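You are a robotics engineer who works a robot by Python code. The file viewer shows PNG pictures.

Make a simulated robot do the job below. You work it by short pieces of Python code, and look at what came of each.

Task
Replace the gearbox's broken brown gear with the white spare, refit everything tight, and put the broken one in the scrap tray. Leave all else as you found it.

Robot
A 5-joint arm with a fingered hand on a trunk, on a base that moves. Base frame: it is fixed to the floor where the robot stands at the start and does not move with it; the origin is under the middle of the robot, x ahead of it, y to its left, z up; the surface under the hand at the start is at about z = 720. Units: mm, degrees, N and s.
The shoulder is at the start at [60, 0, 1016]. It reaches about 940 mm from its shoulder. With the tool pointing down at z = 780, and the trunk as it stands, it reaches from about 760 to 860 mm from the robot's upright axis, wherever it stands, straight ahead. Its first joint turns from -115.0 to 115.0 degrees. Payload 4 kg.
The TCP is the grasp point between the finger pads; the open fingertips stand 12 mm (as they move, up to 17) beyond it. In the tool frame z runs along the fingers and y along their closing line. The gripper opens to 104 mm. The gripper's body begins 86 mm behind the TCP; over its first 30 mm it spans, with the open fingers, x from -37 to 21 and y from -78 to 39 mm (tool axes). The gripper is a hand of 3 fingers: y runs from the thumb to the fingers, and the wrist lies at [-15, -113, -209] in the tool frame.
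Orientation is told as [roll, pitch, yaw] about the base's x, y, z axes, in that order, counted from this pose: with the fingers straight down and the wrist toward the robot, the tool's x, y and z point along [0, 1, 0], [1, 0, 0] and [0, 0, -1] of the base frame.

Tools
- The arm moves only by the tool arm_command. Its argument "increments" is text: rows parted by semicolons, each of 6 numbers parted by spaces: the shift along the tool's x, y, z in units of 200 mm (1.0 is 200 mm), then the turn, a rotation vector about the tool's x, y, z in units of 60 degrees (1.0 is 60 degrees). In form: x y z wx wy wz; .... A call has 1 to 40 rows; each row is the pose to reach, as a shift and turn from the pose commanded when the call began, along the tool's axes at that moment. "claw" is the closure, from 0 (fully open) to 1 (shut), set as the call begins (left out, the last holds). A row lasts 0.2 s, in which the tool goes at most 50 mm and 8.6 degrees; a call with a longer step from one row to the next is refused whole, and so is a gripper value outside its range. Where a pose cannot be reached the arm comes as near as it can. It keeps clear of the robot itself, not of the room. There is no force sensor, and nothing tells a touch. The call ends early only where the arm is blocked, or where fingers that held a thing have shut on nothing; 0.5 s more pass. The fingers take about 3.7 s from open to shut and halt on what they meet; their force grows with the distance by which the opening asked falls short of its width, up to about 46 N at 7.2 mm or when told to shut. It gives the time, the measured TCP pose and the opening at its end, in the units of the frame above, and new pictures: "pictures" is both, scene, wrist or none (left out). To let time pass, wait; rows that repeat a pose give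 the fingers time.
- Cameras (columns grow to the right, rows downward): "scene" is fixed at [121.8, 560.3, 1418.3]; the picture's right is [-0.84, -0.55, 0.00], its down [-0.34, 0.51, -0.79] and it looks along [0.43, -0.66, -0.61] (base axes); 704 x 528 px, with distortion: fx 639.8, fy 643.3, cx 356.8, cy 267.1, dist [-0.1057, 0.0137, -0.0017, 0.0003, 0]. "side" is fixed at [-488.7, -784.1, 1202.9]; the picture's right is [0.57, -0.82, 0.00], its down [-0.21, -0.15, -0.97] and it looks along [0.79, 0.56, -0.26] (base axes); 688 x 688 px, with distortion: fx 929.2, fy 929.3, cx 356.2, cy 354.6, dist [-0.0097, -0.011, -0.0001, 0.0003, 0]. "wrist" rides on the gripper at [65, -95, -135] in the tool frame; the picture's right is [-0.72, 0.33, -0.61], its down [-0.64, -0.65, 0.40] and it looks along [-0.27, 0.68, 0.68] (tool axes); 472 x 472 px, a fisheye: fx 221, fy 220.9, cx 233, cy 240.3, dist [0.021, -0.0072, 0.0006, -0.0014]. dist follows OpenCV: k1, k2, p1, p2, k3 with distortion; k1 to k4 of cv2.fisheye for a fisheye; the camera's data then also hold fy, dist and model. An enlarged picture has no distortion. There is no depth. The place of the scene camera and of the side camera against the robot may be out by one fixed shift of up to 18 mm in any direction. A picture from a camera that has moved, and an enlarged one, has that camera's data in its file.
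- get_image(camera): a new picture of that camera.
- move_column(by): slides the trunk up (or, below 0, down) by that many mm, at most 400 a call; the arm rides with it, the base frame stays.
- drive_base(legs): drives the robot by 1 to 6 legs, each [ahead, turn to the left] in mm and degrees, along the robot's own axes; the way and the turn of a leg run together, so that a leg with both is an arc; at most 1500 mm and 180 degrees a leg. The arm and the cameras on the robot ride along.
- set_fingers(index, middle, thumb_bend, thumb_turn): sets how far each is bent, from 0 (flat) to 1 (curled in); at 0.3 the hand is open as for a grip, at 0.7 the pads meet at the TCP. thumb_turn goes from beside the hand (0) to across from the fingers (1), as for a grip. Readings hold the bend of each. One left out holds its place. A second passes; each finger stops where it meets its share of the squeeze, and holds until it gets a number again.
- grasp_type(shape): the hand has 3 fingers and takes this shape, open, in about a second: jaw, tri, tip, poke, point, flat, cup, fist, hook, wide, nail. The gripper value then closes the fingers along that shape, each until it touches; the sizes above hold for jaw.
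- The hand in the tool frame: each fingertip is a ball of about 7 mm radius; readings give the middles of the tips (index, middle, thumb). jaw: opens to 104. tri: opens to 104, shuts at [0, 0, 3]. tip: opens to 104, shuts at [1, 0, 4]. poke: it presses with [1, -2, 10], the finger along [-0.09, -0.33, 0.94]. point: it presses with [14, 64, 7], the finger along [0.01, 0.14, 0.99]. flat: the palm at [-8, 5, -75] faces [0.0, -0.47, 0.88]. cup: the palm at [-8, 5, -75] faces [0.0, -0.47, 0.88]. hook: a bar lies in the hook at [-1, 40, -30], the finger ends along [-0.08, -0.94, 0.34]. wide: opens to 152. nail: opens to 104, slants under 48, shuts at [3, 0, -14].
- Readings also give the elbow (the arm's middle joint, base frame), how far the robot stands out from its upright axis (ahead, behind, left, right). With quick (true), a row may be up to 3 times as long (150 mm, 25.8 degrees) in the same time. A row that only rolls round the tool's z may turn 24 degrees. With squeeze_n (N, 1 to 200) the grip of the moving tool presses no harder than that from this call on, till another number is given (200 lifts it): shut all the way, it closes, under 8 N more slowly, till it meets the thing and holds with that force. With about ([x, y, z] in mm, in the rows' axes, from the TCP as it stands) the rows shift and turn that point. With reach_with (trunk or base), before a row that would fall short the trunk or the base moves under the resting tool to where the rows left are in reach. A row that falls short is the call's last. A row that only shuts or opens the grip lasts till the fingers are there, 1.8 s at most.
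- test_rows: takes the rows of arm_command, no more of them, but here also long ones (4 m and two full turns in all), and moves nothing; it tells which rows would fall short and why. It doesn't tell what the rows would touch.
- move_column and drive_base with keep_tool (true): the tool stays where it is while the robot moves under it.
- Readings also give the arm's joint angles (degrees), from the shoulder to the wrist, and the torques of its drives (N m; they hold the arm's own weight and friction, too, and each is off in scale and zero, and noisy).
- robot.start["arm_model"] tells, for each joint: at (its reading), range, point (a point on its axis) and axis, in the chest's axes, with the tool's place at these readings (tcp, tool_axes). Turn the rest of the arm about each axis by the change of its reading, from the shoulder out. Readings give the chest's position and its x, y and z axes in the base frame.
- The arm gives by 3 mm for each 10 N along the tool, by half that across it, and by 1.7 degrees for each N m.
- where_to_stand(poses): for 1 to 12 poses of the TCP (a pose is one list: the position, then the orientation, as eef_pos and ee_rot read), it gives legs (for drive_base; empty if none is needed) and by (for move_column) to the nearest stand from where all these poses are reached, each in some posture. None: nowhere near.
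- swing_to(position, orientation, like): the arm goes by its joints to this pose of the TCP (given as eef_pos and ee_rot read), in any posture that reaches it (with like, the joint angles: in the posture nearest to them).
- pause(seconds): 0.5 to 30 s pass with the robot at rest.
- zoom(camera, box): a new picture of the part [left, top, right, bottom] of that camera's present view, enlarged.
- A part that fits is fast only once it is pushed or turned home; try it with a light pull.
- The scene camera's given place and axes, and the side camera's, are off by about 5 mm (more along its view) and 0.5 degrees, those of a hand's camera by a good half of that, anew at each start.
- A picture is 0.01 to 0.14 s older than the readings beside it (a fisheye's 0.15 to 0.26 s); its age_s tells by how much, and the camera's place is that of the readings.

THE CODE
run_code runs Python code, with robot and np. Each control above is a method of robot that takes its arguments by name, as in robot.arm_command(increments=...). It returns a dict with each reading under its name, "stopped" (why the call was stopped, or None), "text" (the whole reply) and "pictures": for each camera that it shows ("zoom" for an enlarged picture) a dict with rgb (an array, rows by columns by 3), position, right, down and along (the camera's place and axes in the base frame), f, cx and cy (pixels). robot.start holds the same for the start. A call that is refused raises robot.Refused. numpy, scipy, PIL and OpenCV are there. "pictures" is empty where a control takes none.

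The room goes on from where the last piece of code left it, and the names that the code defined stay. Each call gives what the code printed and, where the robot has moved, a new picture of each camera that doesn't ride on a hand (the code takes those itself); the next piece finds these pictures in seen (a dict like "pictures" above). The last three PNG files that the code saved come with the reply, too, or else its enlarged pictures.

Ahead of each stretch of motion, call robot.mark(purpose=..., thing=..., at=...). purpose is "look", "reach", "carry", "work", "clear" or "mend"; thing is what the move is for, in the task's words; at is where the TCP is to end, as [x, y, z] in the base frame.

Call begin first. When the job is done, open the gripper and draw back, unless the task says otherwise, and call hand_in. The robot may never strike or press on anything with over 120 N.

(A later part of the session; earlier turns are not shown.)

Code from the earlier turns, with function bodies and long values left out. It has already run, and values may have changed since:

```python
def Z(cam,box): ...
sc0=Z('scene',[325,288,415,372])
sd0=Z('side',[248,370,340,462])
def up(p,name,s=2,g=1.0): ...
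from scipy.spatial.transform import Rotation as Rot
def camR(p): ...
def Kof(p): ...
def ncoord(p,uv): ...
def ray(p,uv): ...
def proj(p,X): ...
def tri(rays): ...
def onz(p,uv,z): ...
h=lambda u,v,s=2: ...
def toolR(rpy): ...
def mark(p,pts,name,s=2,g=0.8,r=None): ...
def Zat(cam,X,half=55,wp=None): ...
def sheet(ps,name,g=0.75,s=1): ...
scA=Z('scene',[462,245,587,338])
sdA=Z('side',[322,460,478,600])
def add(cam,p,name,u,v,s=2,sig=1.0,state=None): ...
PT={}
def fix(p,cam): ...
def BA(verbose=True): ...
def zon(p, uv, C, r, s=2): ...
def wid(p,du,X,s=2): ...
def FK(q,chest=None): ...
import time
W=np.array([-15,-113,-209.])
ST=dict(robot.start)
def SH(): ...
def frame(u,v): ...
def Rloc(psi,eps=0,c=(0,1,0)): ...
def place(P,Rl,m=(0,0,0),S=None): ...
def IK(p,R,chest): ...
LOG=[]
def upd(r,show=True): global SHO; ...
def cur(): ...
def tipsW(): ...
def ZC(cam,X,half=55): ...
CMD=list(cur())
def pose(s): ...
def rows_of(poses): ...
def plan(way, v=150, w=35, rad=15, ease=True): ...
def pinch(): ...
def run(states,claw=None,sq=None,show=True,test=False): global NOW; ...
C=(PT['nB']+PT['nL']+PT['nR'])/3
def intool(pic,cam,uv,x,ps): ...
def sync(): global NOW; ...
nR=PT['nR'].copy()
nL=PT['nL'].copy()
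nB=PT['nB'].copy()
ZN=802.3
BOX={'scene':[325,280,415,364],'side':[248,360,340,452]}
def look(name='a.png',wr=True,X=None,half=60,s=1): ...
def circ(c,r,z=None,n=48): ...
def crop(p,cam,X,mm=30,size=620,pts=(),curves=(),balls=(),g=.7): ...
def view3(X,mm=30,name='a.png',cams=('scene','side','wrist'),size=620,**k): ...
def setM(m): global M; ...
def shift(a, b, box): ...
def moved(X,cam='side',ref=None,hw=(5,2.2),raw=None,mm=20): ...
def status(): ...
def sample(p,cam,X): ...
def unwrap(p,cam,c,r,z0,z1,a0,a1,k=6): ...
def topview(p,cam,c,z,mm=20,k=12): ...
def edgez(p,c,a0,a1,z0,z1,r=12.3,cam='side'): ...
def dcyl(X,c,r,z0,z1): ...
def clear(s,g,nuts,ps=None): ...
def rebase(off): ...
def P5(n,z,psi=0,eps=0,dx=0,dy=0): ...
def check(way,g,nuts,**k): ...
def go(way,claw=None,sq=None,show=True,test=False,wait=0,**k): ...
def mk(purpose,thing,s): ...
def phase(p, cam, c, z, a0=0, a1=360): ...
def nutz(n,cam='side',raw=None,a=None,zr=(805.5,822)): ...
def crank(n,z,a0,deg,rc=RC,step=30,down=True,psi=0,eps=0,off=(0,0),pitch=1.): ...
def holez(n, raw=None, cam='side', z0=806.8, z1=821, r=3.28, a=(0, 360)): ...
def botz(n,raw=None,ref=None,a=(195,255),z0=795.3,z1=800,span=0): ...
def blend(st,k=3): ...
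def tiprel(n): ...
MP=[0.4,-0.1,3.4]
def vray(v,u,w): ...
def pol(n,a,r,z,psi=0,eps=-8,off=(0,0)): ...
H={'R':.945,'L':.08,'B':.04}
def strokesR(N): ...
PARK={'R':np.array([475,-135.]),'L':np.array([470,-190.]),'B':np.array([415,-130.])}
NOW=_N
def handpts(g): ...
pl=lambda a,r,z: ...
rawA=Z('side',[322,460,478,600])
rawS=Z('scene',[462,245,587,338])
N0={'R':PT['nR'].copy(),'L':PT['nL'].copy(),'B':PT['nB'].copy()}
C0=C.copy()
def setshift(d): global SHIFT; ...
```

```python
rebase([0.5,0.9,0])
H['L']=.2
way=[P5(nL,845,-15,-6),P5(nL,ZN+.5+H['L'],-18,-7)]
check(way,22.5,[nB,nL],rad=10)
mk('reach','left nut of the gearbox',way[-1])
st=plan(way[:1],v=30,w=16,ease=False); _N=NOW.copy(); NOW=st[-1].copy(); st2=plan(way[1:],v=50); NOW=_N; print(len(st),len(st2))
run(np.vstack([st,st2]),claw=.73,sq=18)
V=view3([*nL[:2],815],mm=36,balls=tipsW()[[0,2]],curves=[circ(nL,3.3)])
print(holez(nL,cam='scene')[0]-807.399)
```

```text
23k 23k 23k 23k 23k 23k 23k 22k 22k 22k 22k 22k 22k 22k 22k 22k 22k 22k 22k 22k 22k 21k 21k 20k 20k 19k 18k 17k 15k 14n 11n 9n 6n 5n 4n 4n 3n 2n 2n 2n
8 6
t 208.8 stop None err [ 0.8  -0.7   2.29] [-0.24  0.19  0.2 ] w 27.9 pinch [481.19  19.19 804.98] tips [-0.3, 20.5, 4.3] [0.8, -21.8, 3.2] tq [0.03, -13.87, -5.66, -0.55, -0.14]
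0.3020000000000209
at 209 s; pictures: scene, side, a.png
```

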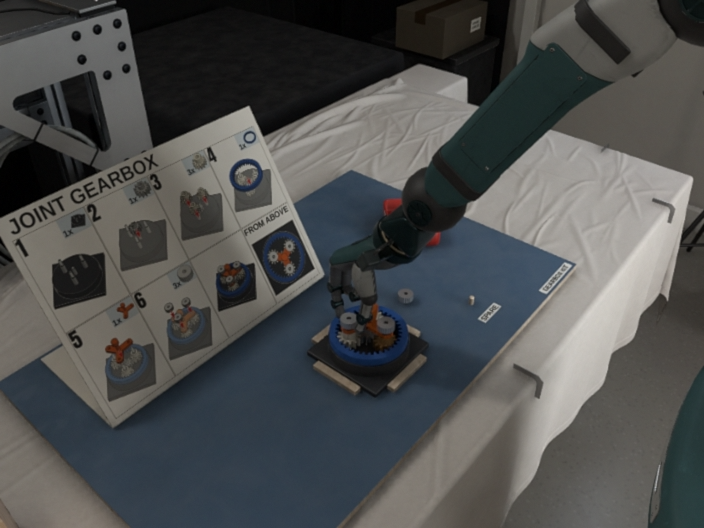

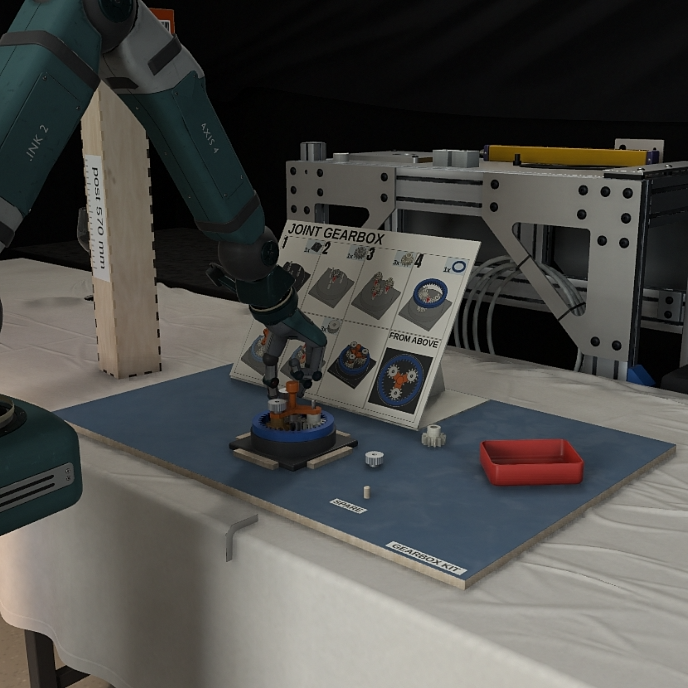

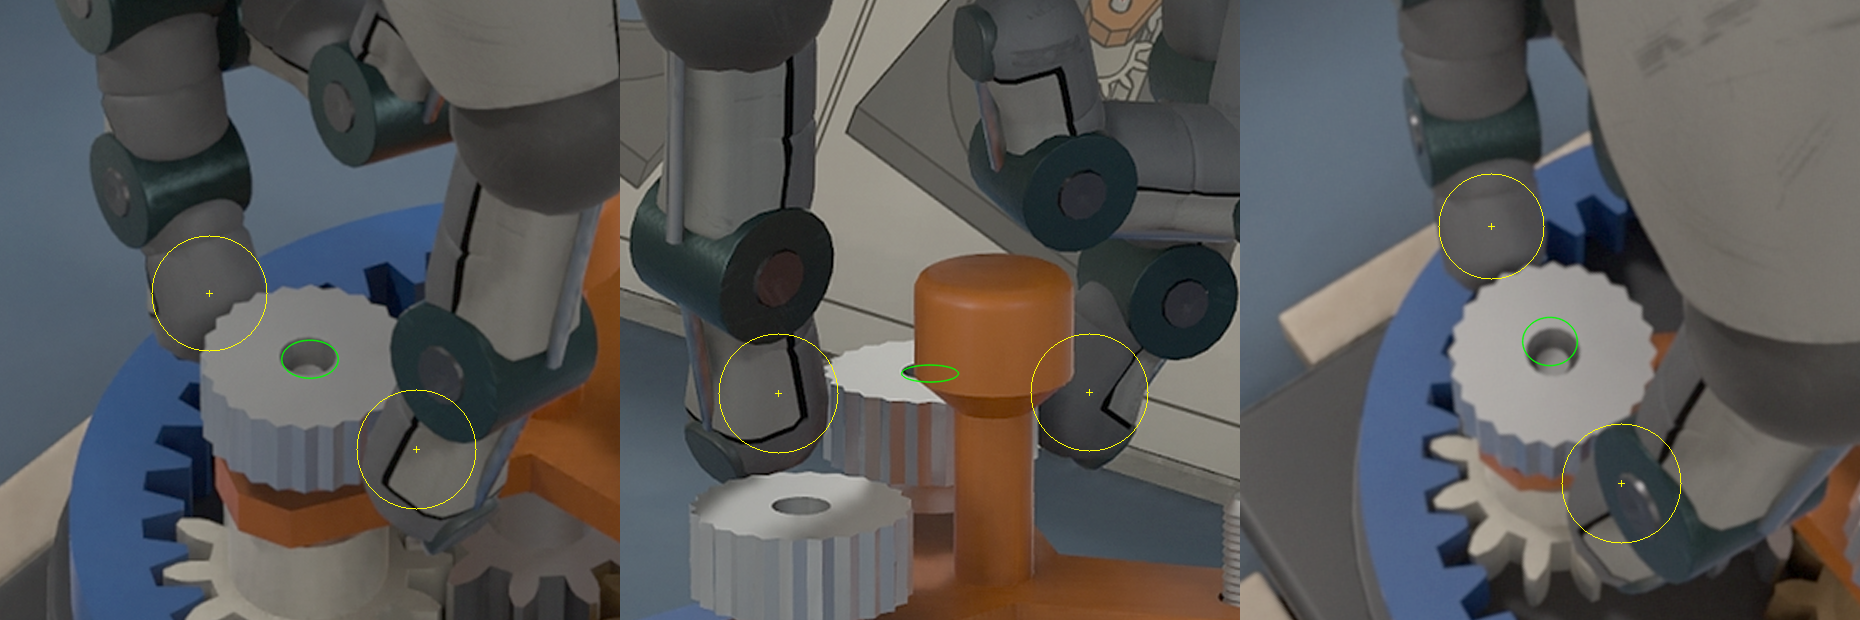

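```python
H['L']=.3
def hL(): 
    z,q=holez(nL,cam='scene',z0=806.6+H['L']-.6,z1=812+H['L']); return z-807.399,q
def strokesL(N,A0=(-18,-7),A1=(16,0)):
    for i in range(N):
        lift=1.3 if H['L']>2.75 else .2
        go([P5(nL,ZN+H['L']+lift,*A1)],claw=1,sq=18,wait=1,w=52,show=False)
        e,q=hL(); tq=ST['joint torques']; print('held %.2f q%.2f tq %.1f %.1f'%(e,q,tq[0],tq[1]),end=' ')
        if abs(tq[0])>5 or abs(tq[1]+13.5)>6: print('FORCE'); break
        if e>H['L']+.55: print('FREE?'); break
        if i==0 and N<6: view3([*nL[:2],812],mm=32,name='b.png')
        go([P5(nL,ZN+H['L']+.1,*A0)],claw=.73,wait=1,w=52,show=False)
        e,q=hL(); print('open %.3f q%.2f t%.0f'%(e,q,ST['clock'])); d=e-H['L']
        if q>.3: H['L']=e
        if d<.02: print('no rise'); break
mk('work','left nut of the gearbox',P5(nL,803,16))
strokesL(4); status()
```

```text
held 0.46 q0.46 tq -0.4 -13.5 open 0.427 q0.60 t214
held 0.53 q0.48 tq -0.9 -14.7 open 0.513 q0.63 t220
held 0.69 q0.45 tq -0.8 -13.9 open 0.614 q0.63 t225
held 0.76 q0.48 tq -0.8 -12.9 open 0.698 q0.64 t230
 side (right,up,q): nR [-10.25  14.37   0.44] nB [ 0.51 -0.06  0.71] | scene nL [0.21 0.8  0.97] nB [0.18 0.43 0.88]
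at 230 s; pictures: scene, side, b.png
```

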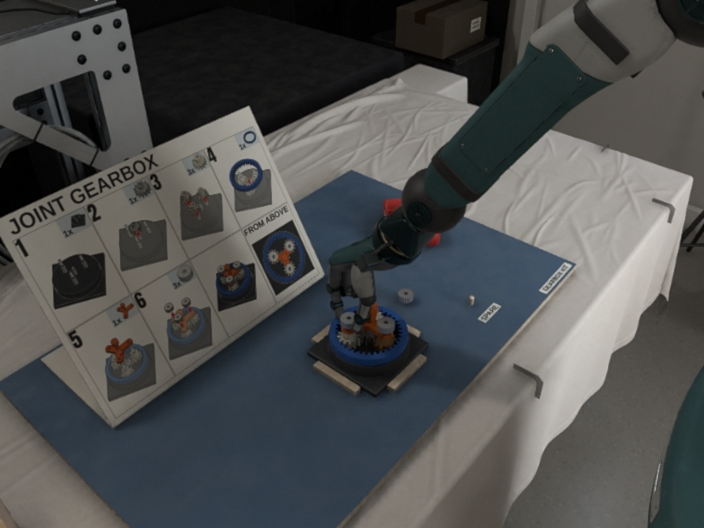

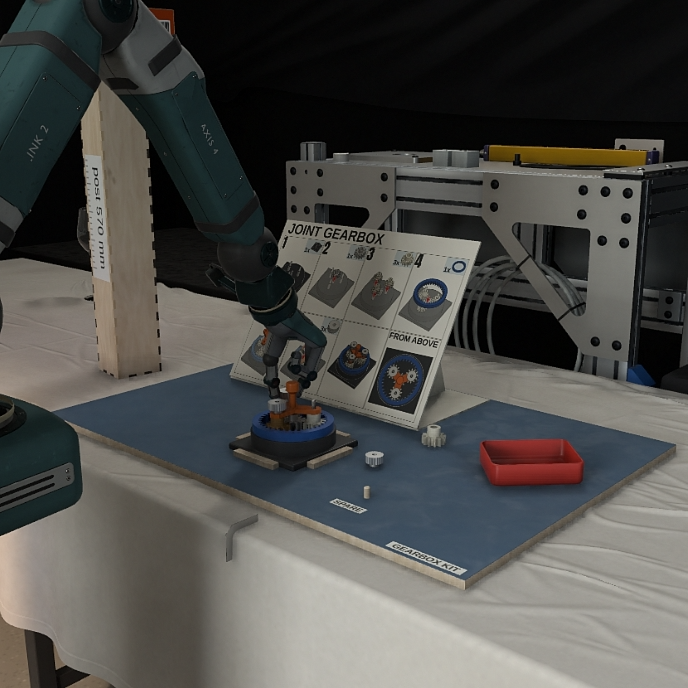

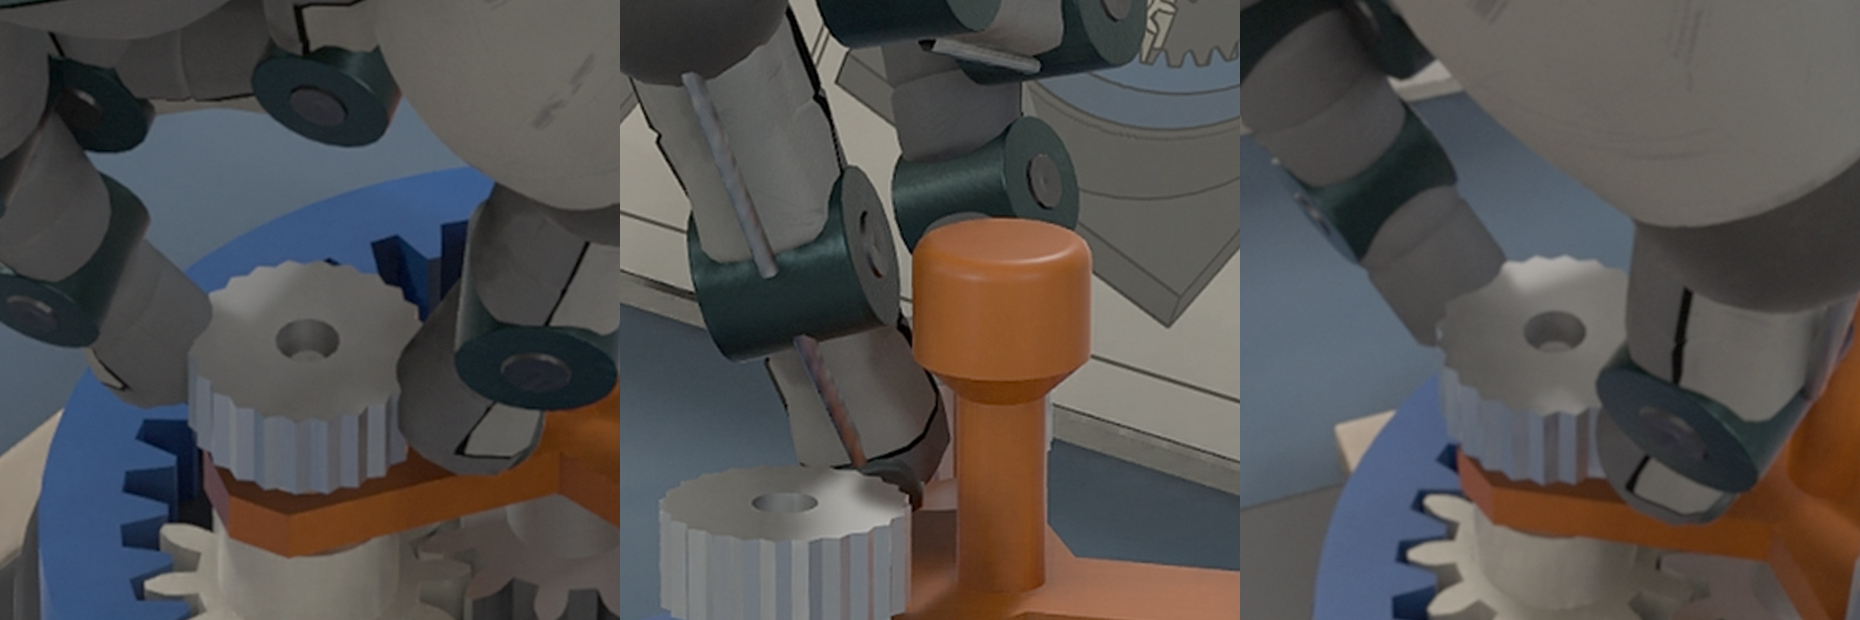

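```python
t0=time.time()
strokesL(10,A0=(-20,-7)); print(time.time()-t0)
if H['L']>1.4: strokesL(18,A0=(-22,-7))
status()
V=view3([*nL[:2],810],mm=32,curves=[circ(nL,3.3)])
```

```text
held 0.81 q0.54 tq -0.0 -13.3 open 0.786 q0.67 t235
held 0.98 q0.50 tq -0.3 -13.8 open 0.875 q0.67 t240
held 1.09 q0.50 tq 0.6 -13.9 open 0.970 q0.66 t245
held 1.15 q0.52 tq -1.2 -12.9 open 1.044 q0.67 t250
held 1.19 q0.55 tq -0.6 -13.0 open 1.114 q0.67 t255
held 1.38 q0.56 tq -0.5 -13.0 open 1.201 q0.68 t260
held 1.38 q0.57 tq -1.2 -14.1 open 1.320 q0.66 t265
held 1.49 q0.56 tq -2.3 -12.7 open 1.398 q0.66 t271
held 1.58 q0.62 tq -0.1 -13.6 open 1.499 q0.68 t277
held 1.59 q0.58 tq -0.3 -14.0 open 1.565 q0.69 t282
268.5320563316345
held 1.66 q0.64 tq -0.2 -12.4 open 1.644 q0.71 t288
held 1.71 q0.62 tq -2.1 -13.2 open 1.731 q0.71 t294
held 1.84 q0.65 tq -1.1 -14.2 open 1.830 q0.72 t299
held 1.89 q0.62 tq -2.6 -13.8 open 1.910 q0.73 t305
held 2.01 q0.65 tq -0.8 -13.6 open 2.013 q0.74 t310
held 2.09 q0.66 tq -0.3 -12.8 open 2.128 q0.75 t316
held 2.16 q0.64 tq -0.7 -13.0 open 2.181 q0.74 t320
held 2.24 q0.65 tq -3.0 -13.6 open 2.254 q0.73 t326
held 2.32 q0.64 tq -1.7 -12.6 open 2.335 q0.72 t331
held 2.42 q0.66 tq -2.4 -12.8 open 2.435 q0.74 t336
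held 2.52 q0.67 tq -2.6 -13.2 open 2.523 q0.75 t342
held 2.61 q0.68 tq -1.9 -12.7 open 2.627 q0.74 t347
held 2.71 q0.66 tq -1.0 -13.2 open 2.719 q0.75 t353
held 2.68 q0.51 tq -3.1 -13.1 open 2.615 q0.72 t358
no rise
 side (right,up,q): nR [-7.5  13.66  0.43] nB [ 0.15 -0.07  0.9 ] | scene nL [0.68 2.18 0.94] nB [0.28 0.17 0.95]
at 359 s; pictures: scene, side, a.png
```

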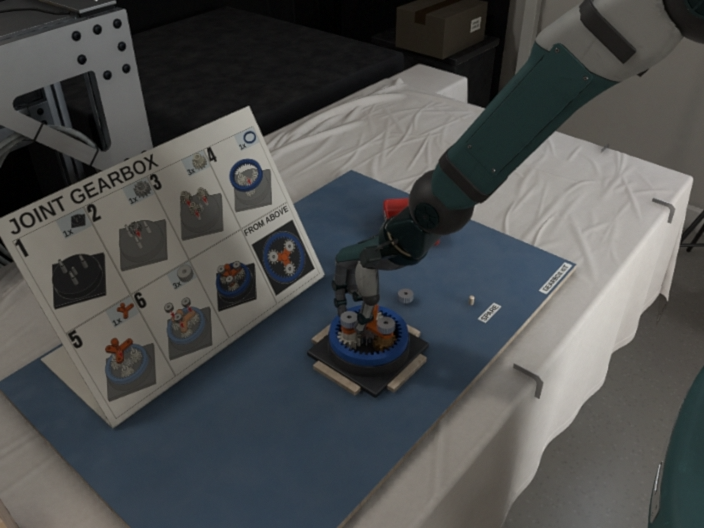

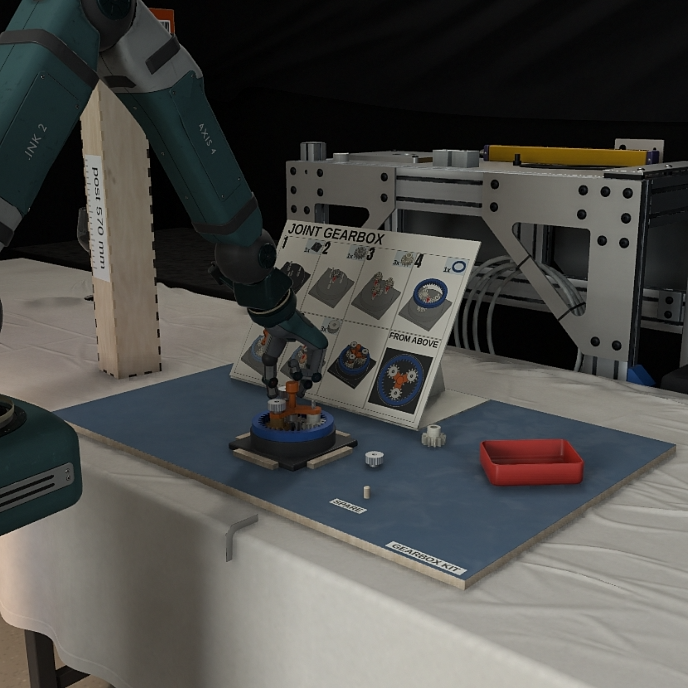

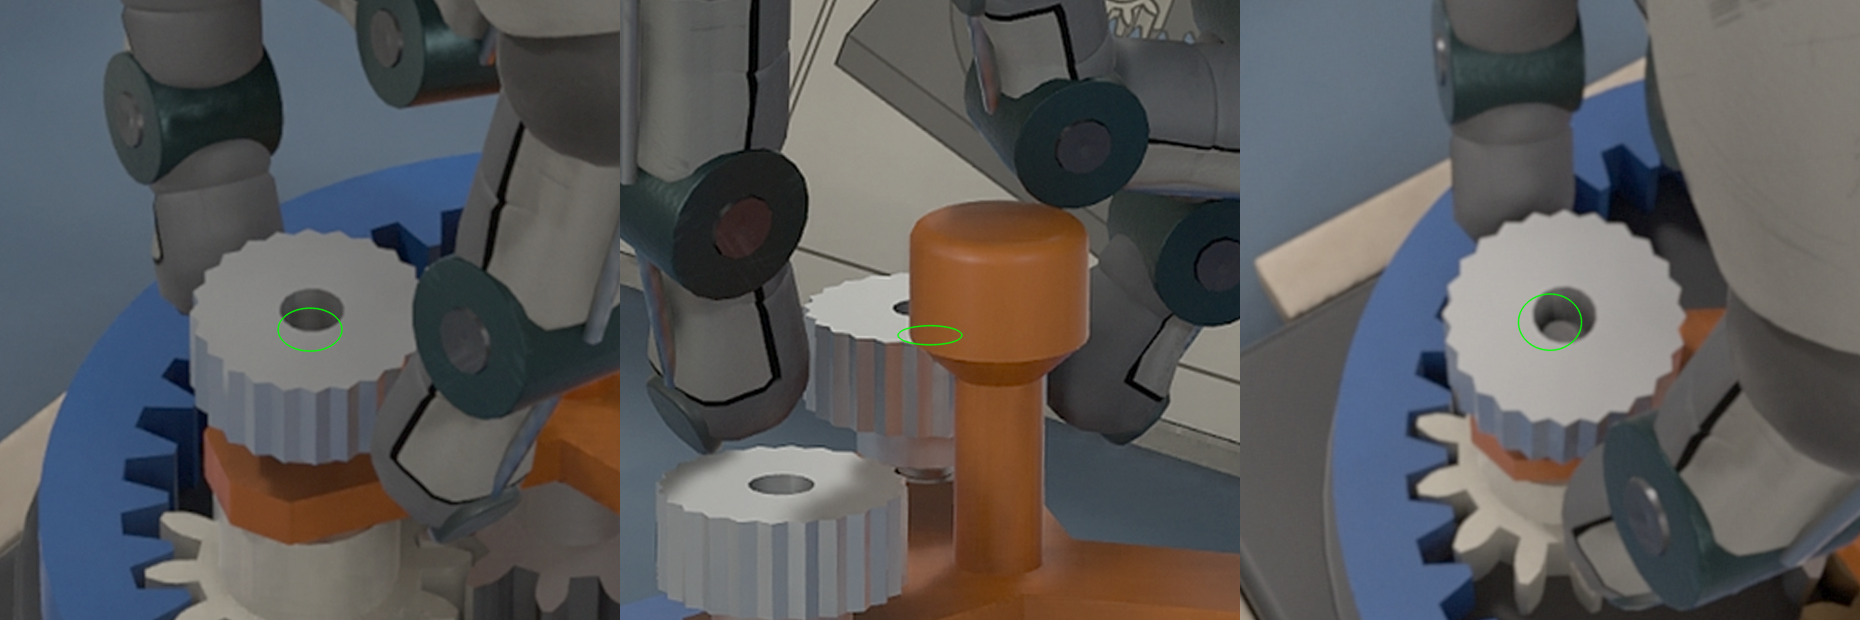

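```python
setshift([-0.15,-0.3]); rebase([0,0.8,0])
go([P5(nL,ZN+3,-6,0)],w=45)
go([P5(nL,ZN+5.2,0,0)],claw=1,sq=12,wait=1,v=10,w=15)
H['L']=3;print(hL())
V=view3([*nL[:2],810],mm=32,curves=[circ(nL,3.3)])
```

```text
t 359.8 stop None err [-1.89 -1.07 -0.06] [-0.14  0.02  0.1 ] w 27.5 pinch [479.5   18.31 805.75] tips [-0.1, 22.4, 2.8] [-0.2, -21.2, 2.9] tq [0.19, -13.88, -6.05, -0.51, -0.13]
t 361.9 stop None err [-0.37 -2.55  0.3 ] [ 0.1   0.1  -0.42] w 17.4 pinch [481.49  16.66 808.  ] tips [-0.7, 17.8, 4.0] [-0.2, -15.8, 2.4] tq [-1.14, -12.99, -4.89, 0.06, -0.15]
(3.8659999999999854, 0.43)
at 362 s; pictures: scene, side, a.png
```

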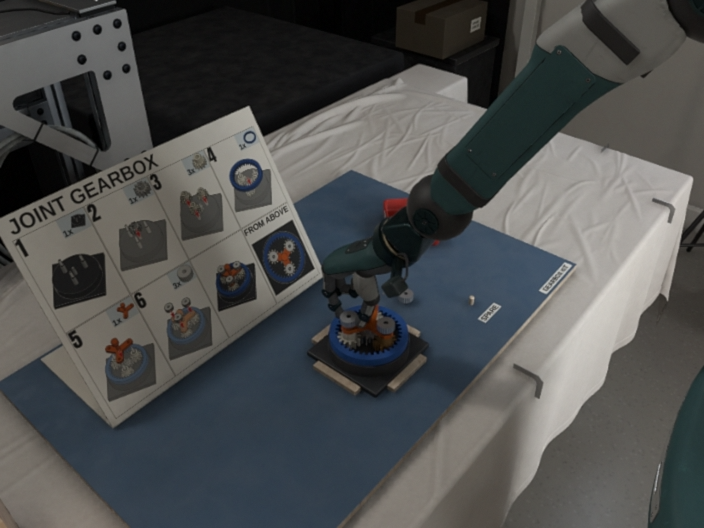

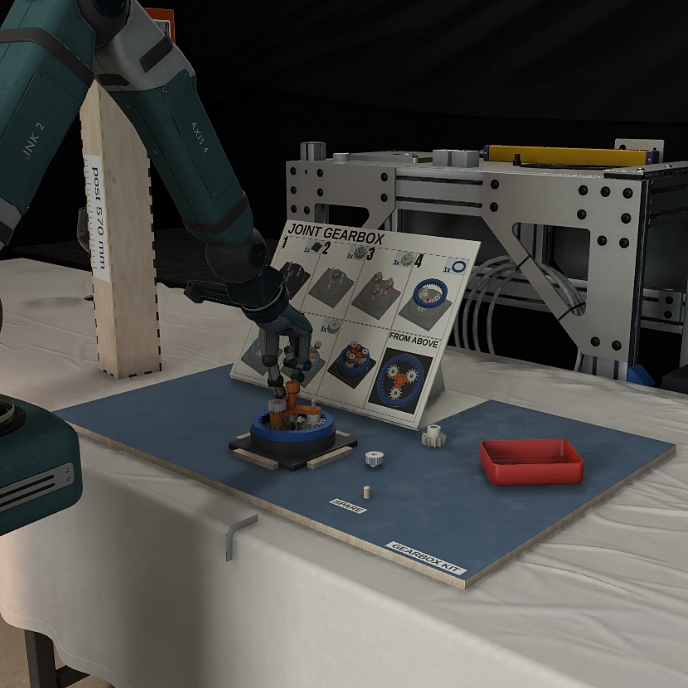

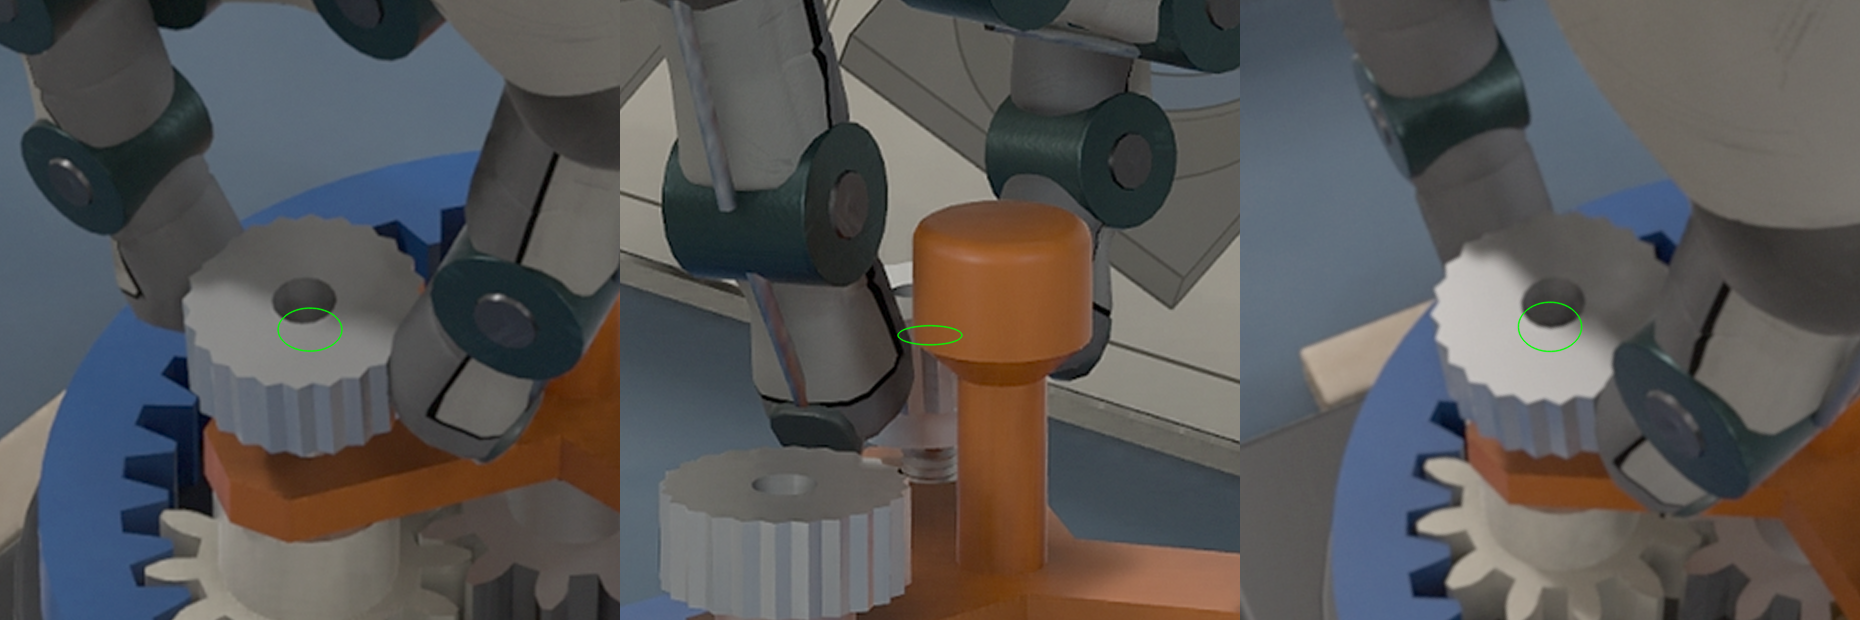

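```python
def multi(*segs):
    global NOW
    keep=NOW.copy(); out=[]
    for way,k in segs:
        st=plan(way,**k); out.append(st); NOW=st[-1].copy()
    NOW=keep; return np.vstack(out)
mk('carry','left nut of the gearbox',P5(PARK['L'],742))
run(multi(([P5(nL,820)],dict(v=28,ease=False)),([P5(nL,860),P5(PARK['L'],860,dy=110),P5(PARK['L'],800),P5(PARK['L'],749)],dict(v=150,rad=30))))
V=view3([*PARK['L'],748],curves=[circ([*PARK['L'],732],7),circ([*PARK['L'],754],3.3)])
```

```text
t 365.7 stop None err [-2.54 -2.09  0.1 ] [-0.15  0.17  0.12] w 17.6 pinch [ 467.53 -192.3   748.65] tips [-0.7, 17.8, 4.0] [1.2, -17.7, 3.7] tq [0.09, -15.63, -5.42, -0.63, -0.13]
at 366 s; pictures: scene, side, a.png
```

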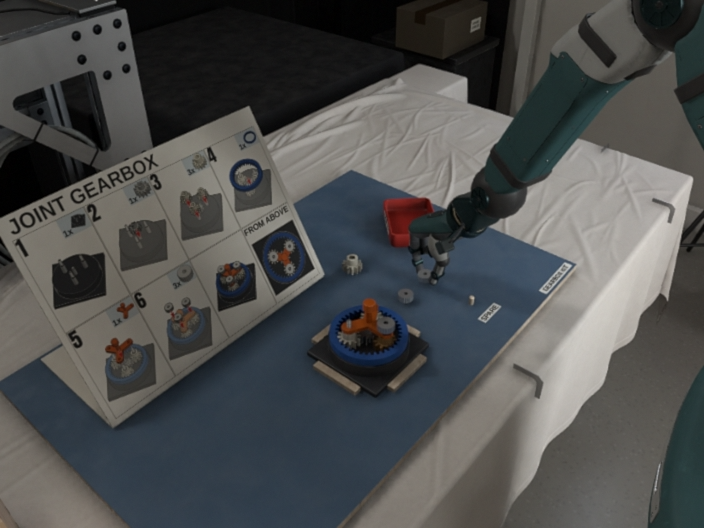

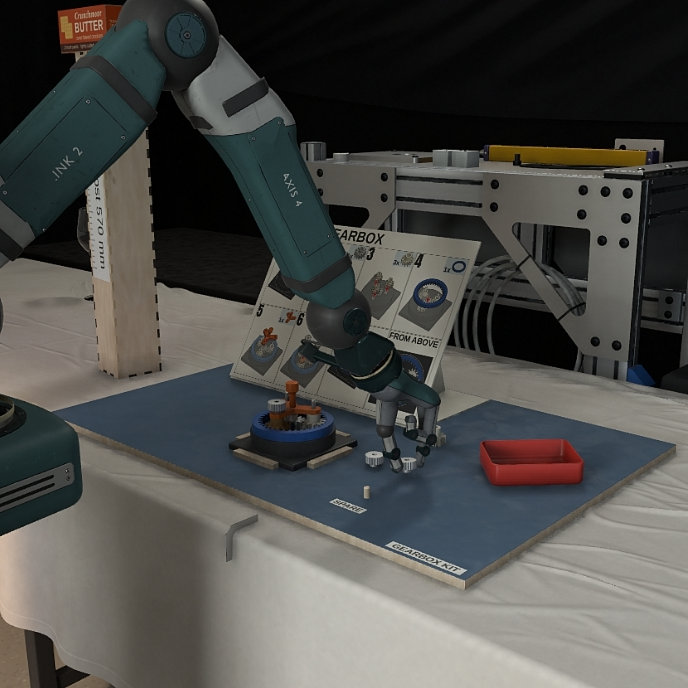

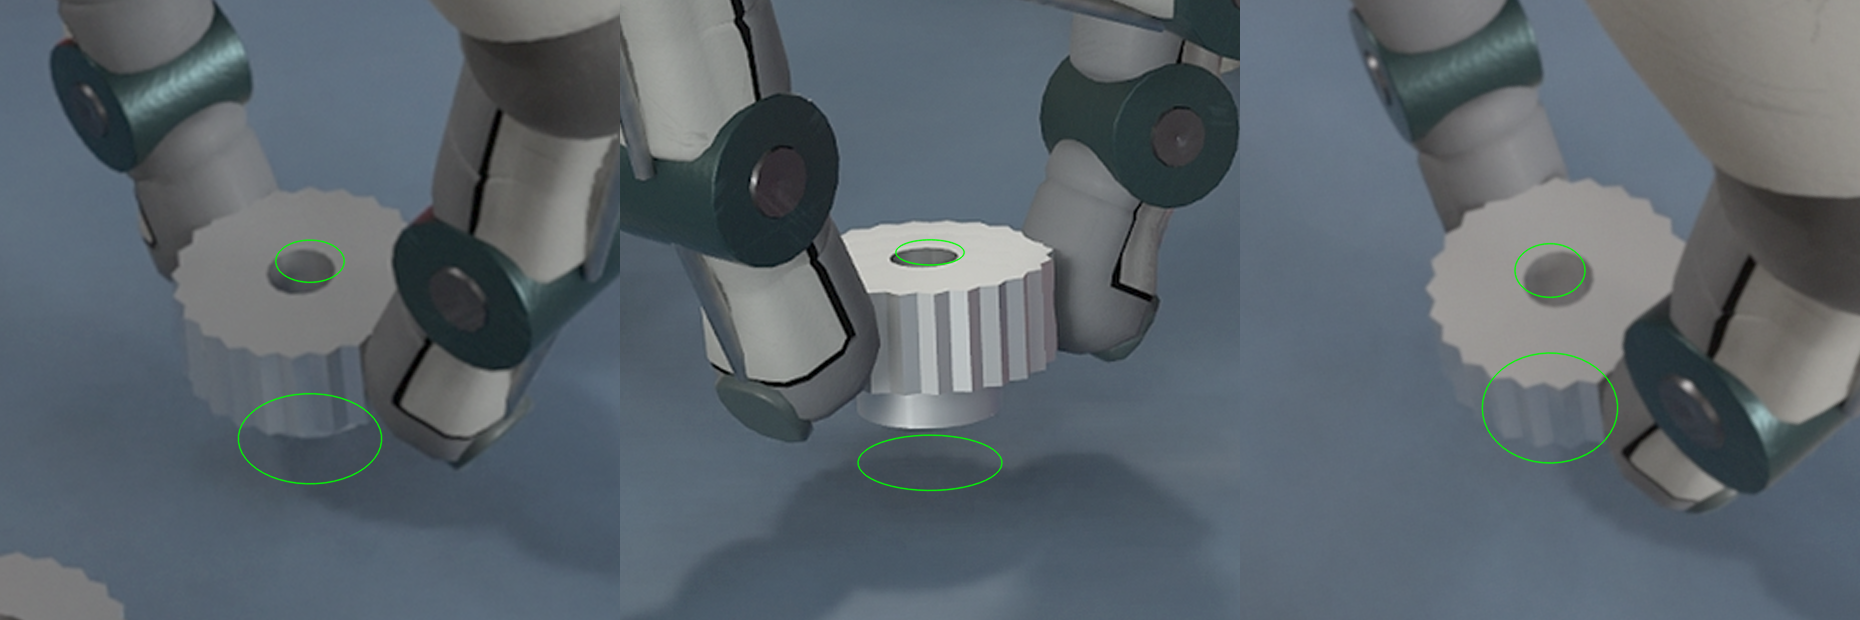

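```python
go([P5(PARK['L'],742.2)],v=25)
way=[P5(PARK['L'],810,5),P5(nB,850,22,dy=-90),P5(nB,845,30,dx=-5,dy=6),P5(nB,815,27,dx=-2,dy=3),P5(nB,ZN+.3,21)]
check(way,22.5,[nB],rad=25)
mk('reach','near nut of the gearbox',way[-1])
run(np.vstack([[NOW],multi((way[:3],dict(v=160,w=40,rad=35)),(way[3:],dict(v=60,rad=10)))]),claw=.72)
V=view3([*nB[:2],808],mm=34,curves=[circ(nB,3.3)])
print(holez(nB,cam='scene'),holez(N0['B'],sc0,cam='scene'))
```

```text
t 366.4 stop None err [-2.74 -1.79  0.5 ] [-0.19  0.08  0.12] w 17.3 pinch [ 467.33 -192.    742.25] tips [-0.7, 17.8, 4.0] [1.2, -17.7, 3.7] tq [-0.03, -15.57, -5.32, -0.61, -0.14]
6m 10m 15m 21m 27m 35m 42m 51m 59m 66m 72m 77m 80m 84m 87m 90m 87r 83r 79r 76r 71a 62k 52k 42k 32k 25k 18k 14k 12k 12k 10k 8k 6k 5k 4k 3n 3n 3n 3n 3n
t 371.8 stop None err [-2.25 -1.69 -0.47] [ 0.03 -0.31 -0.08] w 31.7 pinch [430.78  -3.77 802.14] tips [-1.0, 21.9, 4.0] [-0.3, -23.5, 3.4] tq [0.24, -11.33, -5.31, -0.51, -0.15]
(807.434, 0.58) (807.366, 0.63)
at 372 s; pictures: scene, side, a.png
```

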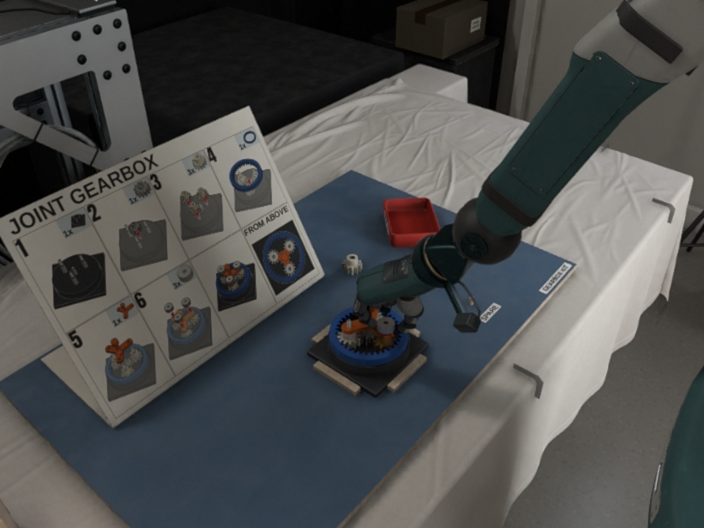

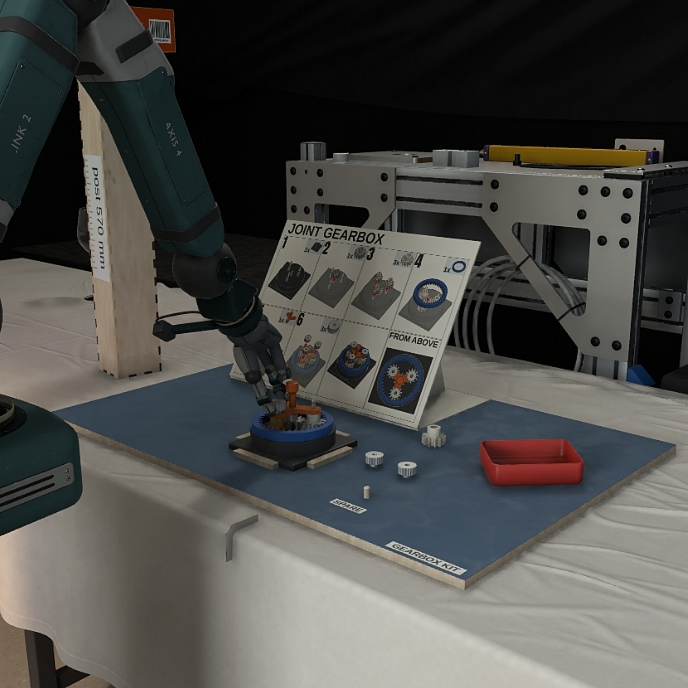

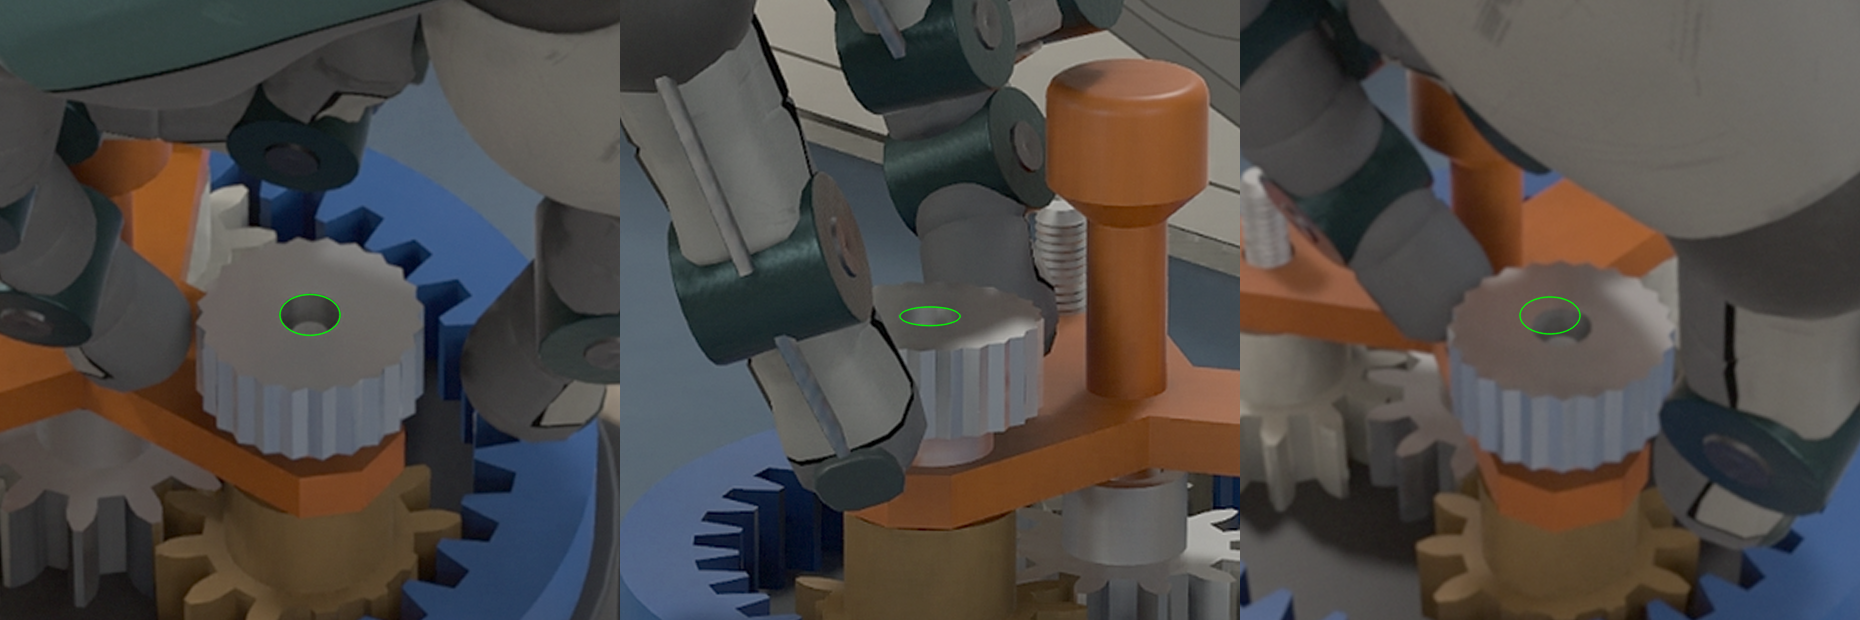

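```python
rebase([-1.0,-0.3,0]); H['B']=.05
refB=botz(N0['B'],sd0,a=(232,277))
def hB():
    z,q=holez(nB,cam='scene',z0=806+H['B'],z1=812+H['B']); return z-807.366,q
def maxstep(st):
    ps=[tuple(CMD)]+[pose(s) for s in st]; return max(np.degrees(Rot.from_matrix(a[1].T@b[1]).magnitude()) for a,b in zip(ps,ps[1:]))
def twist(target,step=8.0):
    # rows of even turn from NOW to target, first and last one shorter
    t=np.linspace(0,1,61); S=NOW+np.outer(t,np.array(target,float)-NOW); Rs=[pose(s)[1] for s in S]
    L=np.r_[0,np.cumsum([np.degrees(Rot.from_matrix(a.T@b).magnitude()) for a,b in zip(Rs,Rs[1:])])]
    n=max(2,int(np.ceil(L[-1]/step+.8))); w=np.ones(n); w[0]=w[-1]=.6; s=np.cumsum(w)/w.sum()*L[-1]
    return np.array([np.interp(s,L,S[:,k]) for k in range(5)]).T
def tw(target,claw=None,sq=None,show=False,step=8.0): return run(np.vstack([[NOW],twist(target,step)]) if claw is not None else twist(target,step),claw,sq,show)
def strokesB(N,A0=(19.5,0),A1=(50,-6)):
    for i in range(N):
        lift=1.3 if H['B']>2.6 else .2
        tw(P5(nB,ZN+.3+H['B']+lift,*A1),claw=1,sq=18)
        tq=ST['joint torques']; print('tq %.1f %.1f %.1f'%(tq[0],tq[1],tq[3]),end=' ')
        if abs(tq[0])>5 or abs(tq[1]+11)>6: print('FORCE'); break
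        if H['B']>2.6:
            e=edgez(Z('side',BOX['side']),nB,255,282,805.5+H['B'],811+H['B'])-807.3; print('held %.2f'%e,end=' ')
            if e>H['B']+.7: print('FREE?'); break
        if i==0 and N<6: view3([*nB[:2],808],mm=32,name='b.png')
        tw(P5(nB,ZN+.4+H['B'],*A0),claw=.73)
        e,q=hB(); print('open %.3f q%.2f t%.0f'%(e,q,ST['clock'])); d=e-H['B']
        if q>.3: H['B']=e
        if d<-.02: print('no rise'); break
mk('work','near nut of the gearbox',P5(nB,803,50,-6))
run(np.array([P5(nB,ZN+.4,20,0)]),show=False)
strokesB(4); print(botz(nB,a=(232,277))-refB)
V=view3([*nB[:2],808],mm=34,curves=[circ(nB,3.3)])
```

```text
tq -1.5 -10.6 -1.8 open 0.110 q0.58 t378
tq -0.1 -10.2 -1.1 open 0.193 q0.58 t384
tq 0.5 -9.8 -1.3 open 0.283 q0.53 t390
tq 0.2 -9.6 -1.2 open 0.348 q0.55 t396
0.32000000000005
at 396 s; pictures: scene, side, b.png, a.png
```

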